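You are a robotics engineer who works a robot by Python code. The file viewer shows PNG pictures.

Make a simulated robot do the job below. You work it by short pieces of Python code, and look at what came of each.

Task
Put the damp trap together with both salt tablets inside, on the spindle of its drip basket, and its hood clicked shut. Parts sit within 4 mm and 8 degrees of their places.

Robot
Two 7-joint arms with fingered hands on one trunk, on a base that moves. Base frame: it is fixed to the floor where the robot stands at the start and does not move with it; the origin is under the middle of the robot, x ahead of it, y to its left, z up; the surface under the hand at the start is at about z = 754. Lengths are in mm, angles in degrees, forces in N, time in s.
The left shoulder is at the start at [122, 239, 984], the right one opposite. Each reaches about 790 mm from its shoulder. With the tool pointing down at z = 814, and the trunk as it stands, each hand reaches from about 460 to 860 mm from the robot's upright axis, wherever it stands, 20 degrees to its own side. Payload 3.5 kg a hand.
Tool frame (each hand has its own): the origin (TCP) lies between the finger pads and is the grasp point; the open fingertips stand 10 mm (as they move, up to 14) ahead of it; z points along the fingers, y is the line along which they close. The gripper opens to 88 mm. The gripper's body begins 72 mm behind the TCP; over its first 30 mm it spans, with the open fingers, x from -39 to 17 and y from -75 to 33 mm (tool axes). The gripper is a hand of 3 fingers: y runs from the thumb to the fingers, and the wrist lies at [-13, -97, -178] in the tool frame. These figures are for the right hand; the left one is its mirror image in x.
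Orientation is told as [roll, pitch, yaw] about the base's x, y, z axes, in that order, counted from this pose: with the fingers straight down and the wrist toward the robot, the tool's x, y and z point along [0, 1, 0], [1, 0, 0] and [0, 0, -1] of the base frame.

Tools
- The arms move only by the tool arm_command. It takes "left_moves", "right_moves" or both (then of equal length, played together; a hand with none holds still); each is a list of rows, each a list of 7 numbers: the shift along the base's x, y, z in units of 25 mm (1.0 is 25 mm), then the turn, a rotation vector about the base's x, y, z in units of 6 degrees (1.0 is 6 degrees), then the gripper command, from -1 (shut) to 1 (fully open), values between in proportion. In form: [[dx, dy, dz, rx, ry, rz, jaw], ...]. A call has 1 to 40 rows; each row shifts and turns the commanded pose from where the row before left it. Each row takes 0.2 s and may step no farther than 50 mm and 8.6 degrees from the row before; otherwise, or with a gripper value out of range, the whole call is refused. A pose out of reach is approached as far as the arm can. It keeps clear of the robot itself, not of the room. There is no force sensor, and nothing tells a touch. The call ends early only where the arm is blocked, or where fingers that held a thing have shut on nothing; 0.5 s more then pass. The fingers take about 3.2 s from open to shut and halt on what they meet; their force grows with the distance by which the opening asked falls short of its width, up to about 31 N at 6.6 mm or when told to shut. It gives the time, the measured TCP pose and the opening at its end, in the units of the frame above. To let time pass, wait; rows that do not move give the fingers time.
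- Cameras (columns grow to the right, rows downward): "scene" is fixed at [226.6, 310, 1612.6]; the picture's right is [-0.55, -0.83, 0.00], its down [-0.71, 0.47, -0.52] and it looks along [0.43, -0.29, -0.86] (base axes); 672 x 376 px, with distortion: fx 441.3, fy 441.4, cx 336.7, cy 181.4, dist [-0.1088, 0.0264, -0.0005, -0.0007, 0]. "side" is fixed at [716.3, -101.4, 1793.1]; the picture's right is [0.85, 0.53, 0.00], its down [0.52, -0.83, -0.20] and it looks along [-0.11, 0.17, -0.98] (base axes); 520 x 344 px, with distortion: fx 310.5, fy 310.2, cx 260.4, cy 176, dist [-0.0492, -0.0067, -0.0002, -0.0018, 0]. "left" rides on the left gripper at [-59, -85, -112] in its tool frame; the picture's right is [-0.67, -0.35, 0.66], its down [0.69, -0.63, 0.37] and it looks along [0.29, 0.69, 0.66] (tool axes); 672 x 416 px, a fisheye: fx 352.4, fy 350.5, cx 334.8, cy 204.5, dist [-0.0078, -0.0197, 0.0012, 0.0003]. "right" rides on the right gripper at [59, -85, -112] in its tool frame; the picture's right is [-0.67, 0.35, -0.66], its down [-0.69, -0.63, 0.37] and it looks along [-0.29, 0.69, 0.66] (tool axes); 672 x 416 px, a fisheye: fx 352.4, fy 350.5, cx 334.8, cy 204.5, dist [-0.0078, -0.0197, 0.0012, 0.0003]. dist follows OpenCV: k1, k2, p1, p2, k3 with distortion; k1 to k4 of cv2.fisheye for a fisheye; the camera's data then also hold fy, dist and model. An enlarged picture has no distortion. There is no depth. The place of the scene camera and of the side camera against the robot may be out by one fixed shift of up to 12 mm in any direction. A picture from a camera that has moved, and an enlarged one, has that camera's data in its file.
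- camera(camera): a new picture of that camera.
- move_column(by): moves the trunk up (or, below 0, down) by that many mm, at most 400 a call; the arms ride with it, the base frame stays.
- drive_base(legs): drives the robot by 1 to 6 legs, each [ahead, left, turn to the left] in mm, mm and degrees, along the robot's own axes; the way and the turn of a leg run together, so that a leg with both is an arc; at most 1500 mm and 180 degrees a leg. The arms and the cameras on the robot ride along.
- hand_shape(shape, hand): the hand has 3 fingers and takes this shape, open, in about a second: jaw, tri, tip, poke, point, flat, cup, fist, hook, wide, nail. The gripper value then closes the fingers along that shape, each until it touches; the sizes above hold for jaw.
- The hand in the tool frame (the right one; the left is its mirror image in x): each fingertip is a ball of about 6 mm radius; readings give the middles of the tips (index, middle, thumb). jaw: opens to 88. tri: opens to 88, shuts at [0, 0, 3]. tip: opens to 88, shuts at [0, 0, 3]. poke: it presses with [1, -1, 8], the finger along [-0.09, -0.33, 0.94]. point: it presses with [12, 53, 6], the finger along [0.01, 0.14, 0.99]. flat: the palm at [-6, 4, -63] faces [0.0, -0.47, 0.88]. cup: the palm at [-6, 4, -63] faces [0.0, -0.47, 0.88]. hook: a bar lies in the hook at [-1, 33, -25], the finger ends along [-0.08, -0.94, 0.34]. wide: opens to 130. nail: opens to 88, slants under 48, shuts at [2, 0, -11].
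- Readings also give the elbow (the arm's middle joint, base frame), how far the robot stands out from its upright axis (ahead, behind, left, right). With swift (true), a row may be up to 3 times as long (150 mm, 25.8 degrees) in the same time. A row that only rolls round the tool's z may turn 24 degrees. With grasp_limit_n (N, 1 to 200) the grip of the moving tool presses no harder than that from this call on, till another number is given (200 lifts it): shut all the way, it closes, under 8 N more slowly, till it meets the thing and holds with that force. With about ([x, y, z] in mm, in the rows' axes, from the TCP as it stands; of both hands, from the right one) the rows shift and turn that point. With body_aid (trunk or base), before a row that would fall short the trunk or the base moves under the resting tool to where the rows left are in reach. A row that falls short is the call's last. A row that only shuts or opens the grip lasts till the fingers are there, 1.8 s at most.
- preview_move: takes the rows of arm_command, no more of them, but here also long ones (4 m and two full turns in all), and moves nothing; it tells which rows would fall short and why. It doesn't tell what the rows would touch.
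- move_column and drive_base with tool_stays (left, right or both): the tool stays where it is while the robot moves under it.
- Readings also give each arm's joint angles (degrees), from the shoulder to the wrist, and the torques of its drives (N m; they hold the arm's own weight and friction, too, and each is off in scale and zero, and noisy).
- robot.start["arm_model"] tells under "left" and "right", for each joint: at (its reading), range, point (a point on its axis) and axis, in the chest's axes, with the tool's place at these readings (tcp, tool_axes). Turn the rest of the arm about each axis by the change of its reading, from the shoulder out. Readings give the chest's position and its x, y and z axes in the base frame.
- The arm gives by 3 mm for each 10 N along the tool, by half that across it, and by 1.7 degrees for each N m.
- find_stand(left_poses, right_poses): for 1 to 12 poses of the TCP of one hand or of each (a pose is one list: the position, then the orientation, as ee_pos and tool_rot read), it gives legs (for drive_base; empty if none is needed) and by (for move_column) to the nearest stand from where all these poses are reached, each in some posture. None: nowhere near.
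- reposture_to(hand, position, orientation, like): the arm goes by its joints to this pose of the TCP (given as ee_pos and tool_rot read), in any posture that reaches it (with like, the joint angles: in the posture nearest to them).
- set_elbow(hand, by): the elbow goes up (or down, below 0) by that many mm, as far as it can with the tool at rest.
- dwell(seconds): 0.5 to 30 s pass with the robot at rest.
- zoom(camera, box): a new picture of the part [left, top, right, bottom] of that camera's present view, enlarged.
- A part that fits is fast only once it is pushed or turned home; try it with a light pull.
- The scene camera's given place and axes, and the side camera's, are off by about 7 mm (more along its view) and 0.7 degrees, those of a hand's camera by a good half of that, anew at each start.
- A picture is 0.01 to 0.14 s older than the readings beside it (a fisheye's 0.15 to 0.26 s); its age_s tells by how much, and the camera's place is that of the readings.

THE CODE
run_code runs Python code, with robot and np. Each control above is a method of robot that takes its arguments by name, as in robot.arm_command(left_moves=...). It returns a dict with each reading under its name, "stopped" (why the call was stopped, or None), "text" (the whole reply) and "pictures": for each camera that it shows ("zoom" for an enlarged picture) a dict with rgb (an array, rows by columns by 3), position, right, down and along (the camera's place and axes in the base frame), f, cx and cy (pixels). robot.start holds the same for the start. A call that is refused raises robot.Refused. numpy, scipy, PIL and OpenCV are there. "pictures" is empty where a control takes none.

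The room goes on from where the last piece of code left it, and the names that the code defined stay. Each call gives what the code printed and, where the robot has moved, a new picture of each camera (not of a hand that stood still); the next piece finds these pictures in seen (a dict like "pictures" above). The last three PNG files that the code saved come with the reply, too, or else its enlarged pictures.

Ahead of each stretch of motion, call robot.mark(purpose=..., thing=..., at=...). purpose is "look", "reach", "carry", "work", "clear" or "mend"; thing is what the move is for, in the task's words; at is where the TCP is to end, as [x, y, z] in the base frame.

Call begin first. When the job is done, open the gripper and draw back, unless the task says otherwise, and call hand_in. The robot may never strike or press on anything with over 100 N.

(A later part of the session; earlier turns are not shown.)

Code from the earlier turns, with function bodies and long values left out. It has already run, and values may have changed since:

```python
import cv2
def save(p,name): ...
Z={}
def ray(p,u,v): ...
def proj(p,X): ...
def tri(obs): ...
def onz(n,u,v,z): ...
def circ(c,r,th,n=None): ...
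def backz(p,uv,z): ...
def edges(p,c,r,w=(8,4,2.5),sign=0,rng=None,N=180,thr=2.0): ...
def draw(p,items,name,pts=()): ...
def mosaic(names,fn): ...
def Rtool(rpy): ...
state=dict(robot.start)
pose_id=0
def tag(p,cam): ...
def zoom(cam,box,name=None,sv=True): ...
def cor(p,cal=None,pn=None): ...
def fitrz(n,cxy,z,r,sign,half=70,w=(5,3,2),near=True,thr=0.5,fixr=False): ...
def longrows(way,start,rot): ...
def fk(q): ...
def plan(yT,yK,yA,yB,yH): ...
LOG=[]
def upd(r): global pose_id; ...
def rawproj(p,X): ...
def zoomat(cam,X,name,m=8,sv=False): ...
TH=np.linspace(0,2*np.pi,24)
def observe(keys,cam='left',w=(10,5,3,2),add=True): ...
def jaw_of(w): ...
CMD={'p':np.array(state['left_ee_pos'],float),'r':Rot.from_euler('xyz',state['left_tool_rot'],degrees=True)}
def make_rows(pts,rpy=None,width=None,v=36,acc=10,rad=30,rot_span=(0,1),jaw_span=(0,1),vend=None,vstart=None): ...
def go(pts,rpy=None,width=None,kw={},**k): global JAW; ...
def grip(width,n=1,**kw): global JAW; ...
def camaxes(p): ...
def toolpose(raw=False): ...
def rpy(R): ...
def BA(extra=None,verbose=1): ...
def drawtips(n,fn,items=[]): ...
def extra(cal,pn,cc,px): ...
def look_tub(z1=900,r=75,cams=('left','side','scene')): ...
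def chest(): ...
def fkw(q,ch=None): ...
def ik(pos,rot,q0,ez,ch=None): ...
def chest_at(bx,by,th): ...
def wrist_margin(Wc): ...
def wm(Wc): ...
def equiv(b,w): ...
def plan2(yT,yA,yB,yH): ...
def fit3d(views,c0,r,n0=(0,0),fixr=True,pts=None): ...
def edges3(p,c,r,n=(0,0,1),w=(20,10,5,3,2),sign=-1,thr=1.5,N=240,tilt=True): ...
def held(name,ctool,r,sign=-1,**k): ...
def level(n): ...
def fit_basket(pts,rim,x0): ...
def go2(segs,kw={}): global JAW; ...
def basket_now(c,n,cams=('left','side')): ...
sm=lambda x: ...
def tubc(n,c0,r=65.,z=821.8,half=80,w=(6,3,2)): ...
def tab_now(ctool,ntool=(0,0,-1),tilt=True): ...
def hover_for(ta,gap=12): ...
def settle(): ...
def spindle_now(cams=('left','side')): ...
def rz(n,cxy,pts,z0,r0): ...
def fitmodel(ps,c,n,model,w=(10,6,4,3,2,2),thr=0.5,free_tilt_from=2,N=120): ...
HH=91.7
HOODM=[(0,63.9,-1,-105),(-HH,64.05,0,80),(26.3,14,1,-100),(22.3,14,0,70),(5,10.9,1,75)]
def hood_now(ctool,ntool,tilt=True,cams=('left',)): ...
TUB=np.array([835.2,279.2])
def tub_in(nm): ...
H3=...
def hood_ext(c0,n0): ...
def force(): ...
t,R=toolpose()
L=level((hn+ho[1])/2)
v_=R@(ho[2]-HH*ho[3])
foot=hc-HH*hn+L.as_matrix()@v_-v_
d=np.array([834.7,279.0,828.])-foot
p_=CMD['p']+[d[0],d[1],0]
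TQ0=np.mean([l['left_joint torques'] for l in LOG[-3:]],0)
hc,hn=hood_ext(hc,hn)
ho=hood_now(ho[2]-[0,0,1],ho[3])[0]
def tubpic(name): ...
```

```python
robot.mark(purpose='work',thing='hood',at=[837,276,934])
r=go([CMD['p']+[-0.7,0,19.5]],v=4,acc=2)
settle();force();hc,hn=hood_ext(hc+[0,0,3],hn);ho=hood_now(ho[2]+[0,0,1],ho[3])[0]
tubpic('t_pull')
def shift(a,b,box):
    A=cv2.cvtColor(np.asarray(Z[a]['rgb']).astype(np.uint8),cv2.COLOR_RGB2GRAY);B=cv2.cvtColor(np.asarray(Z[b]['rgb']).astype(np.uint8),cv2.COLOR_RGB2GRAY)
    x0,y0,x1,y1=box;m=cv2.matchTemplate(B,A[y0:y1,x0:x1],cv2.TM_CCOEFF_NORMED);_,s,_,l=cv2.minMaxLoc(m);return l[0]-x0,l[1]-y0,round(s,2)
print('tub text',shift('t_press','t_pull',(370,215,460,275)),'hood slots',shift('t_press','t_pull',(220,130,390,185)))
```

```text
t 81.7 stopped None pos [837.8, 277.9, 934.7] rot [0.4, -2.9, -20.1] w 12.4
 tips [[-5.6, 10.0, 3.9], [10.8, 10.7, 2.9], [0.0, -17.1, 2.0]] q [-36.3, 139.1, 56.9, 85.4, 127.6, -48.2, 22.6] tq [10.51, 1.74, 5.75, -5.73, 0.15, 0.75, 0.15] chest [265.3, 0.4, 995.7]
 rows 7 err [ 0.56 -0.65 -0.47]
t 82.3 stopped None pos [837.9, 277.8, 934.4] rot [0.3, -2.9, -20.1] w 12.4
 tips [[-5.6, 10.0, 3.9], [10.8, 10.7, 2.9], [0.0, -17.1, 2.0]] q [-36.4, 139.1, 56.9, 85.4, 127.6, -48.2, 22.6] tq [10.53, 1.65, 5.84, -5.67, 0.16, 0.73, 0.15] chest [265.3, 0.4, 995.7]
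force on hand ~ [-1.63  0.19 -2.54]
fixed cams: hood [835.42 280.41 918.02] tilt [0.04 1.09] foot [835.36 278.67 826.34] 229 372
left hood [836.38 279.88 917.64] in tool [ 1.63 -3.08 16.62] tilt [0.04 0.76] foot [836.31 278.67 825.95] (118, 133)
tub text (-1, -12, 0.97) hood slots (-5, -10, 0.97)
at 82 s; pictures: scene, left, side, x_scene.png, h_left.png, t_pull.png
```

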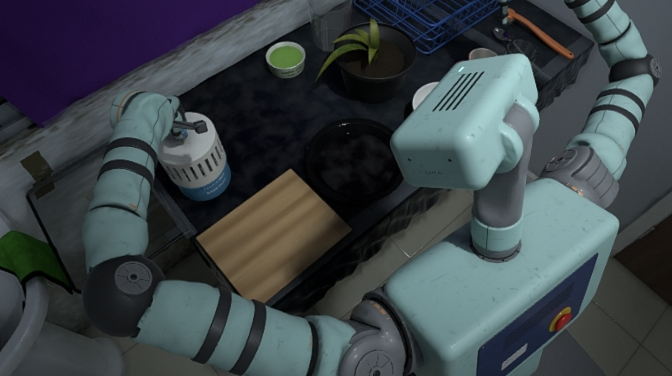

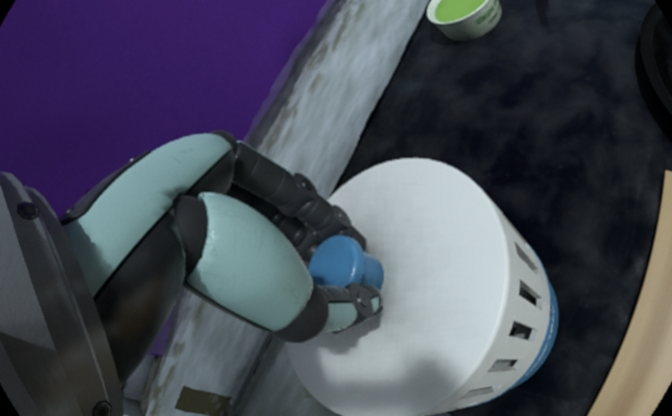

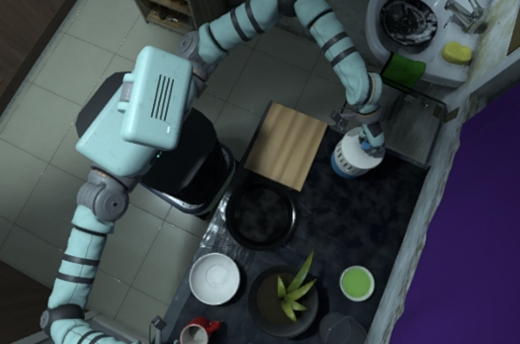

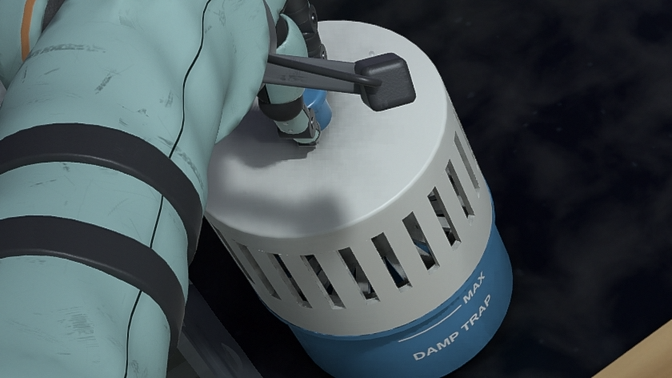

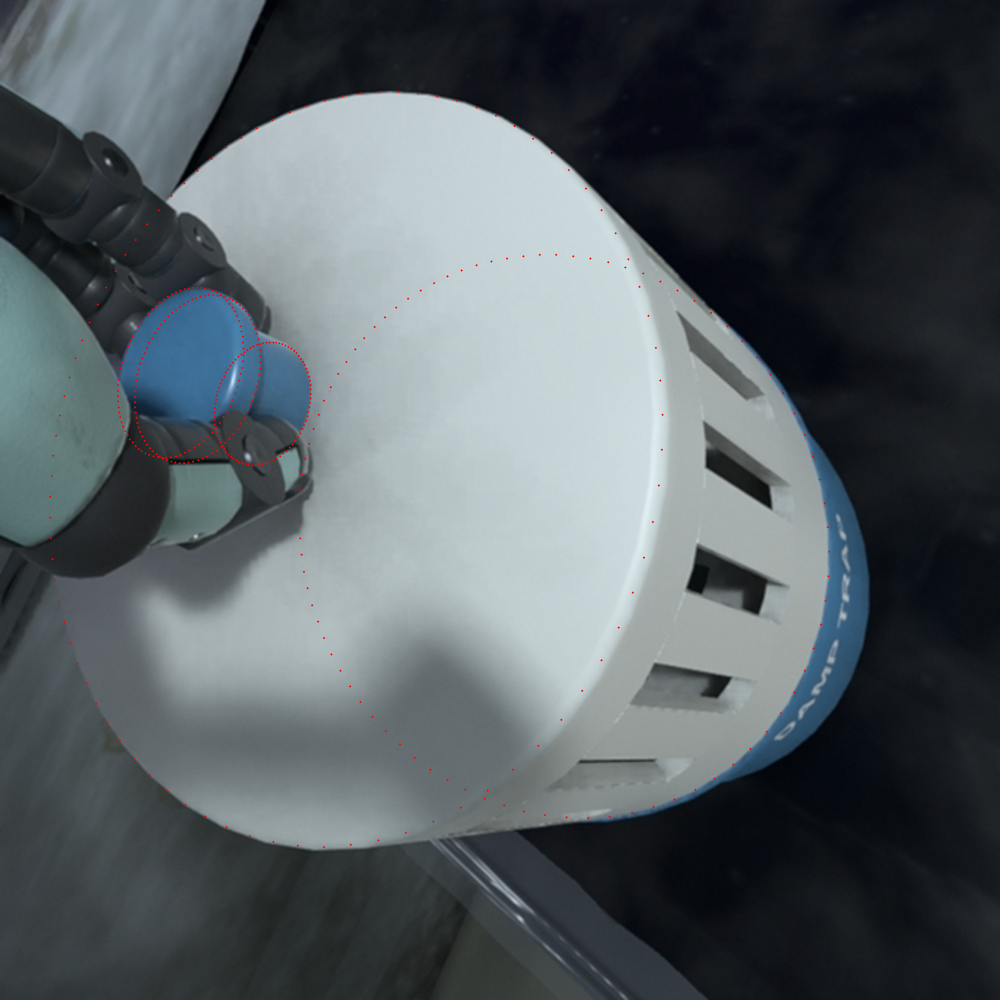

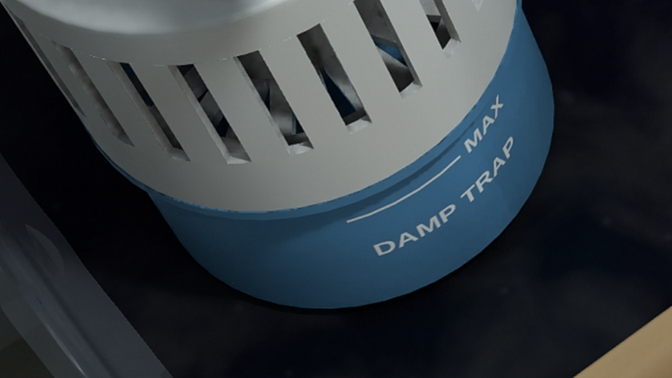

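```python
robot.mark(purpose='carry',thing='damp trap',at=[837,277,928])
r=go([CMD['p']+[0,0,-7]],v=2.5,acc=2);force()
robot.mark(purpose='clear',thing='hood',at=[700,330,1020])
grip(50)
r=go([CMD['p']+[0,0,70],[700,330,1020]],[0,0,-20],width=88,v=30,acc=7,rad=40,jaw_span=(.2,1))
settle()
hc,hn=hood_ext(np.r_[TUB,913.2],[0,0,1.])
tubpic('t_end');print('tub text',shift('t_press','t_end',(370,215,460,275)),'hood slots',shift('t_press','t_end',(220,130,390,185)))
```

```text
t 83.2 stopped None pos [838.7, 275.7, 930.8] rot [0.3, -2.9, -20.1] w 12.4
 tips [[-5.6, 10.0, 3.9], [10.8, 10.7, 2.9], [0.0, -17.1, 2.0]] q [-37.0, 139.4, 56.7, 85.5, 127.2, -47.1, 22.4] tq [8.39, 1.34, 4.03, -5.09, 0.02, 0.01, 0.04] chest [264.3, -1.5, 997.2]
 rows 4 err [ 1.46 -2.85  2.63]
force on hand ~ [-0.63 -1.29  1.18]
t 85.1 stopped None pos [837.7, 277.1, 928.7] rot [0.6, -3.0, -20.2] w 51.8
 tips [[-5.3, 30.8, 3.6], [8.9, 31.1, 3.3], [0.7, -31.4, 3.3]] q [-37.1, 139.4, 56.6, 85.3, 127.3, -47.1, 22.3] tq [8.55, 2.13, 4.14, -4.7, 0.22, 0.29, 0.1] chest [264.3, -1.0, 997.0]
t 87.6 stopped None pos [699.5, 329.7, 1022.0] rot [0.0, -0.1, -20.0] w 87.1
 tips [[-5.4, 45.2, 3.3], [8.8, 50.1, 2.4], [-0.1, -50.3, 1.1]] q [-13.3, 114.1, 60.1, 104.7, 133.2, -82.9, 38.2] tq [4.6, 7.44, 4.5, -4.14, 0.2, 0.21, 0.07] chest [264.3, -1.4, 995.4]
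 rows 11 err [-0.5 -0.3  2. ]
t 88.1 stopped None pos [699.8, 329.4, 1022.0] rot [0.0, 0.0, -20.0] w 87.1
 tips [[-5.4, 45.2, 3.3], [8.8, 50.1, 2.4], [-0.1, -50.3, 1.1]] q [-13.4, 114.2, 60.1, 104.6, 133.3, -82.9, 38.2] tq [5.02, 7.58, 4.45, -4.07, 0.16, 0.28, 0.13] chest [264.4, -1.5, 995.4]
fixed cams: hood [836.39 277.06 913.8 ] tilt [0.28 0.04] foot [835.94 276.99 822.1 ] 325 440
tub text (5, -8, 0.99) hood slots (6, -8, 0.98)
at 88 s; pictures: scene, left, side, x_side.png, x_scene.png, t_end.png
```

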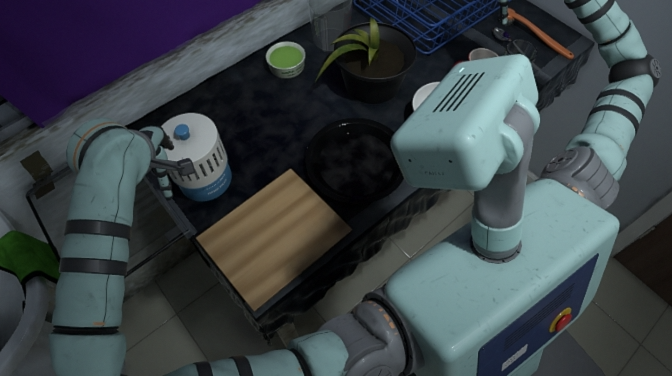

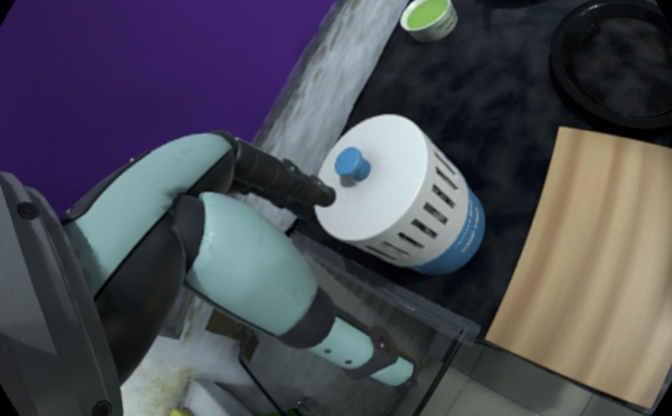

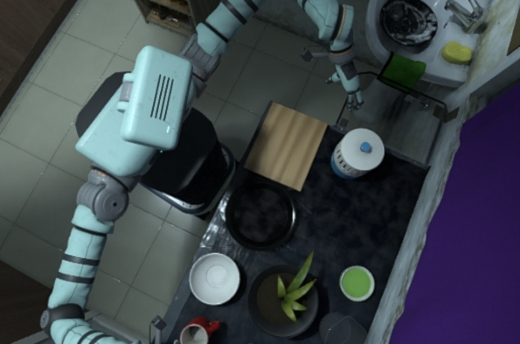

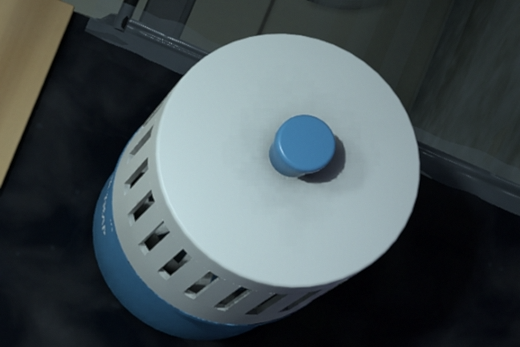

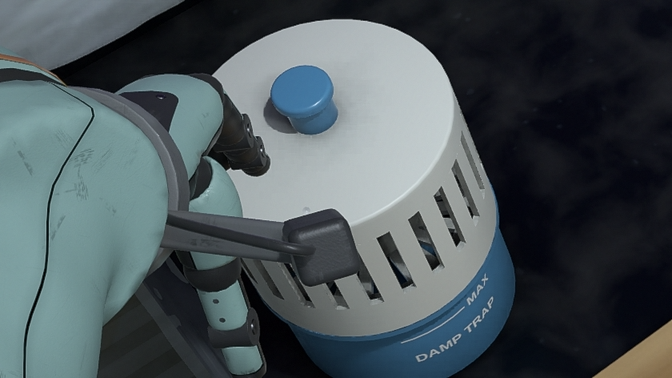

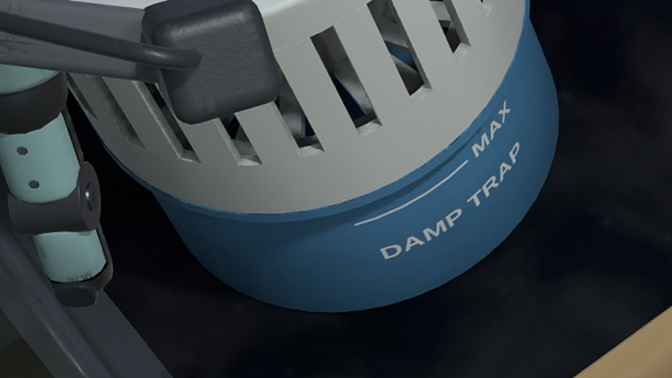

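Request:
hand_in()

```text
Handed in.
```

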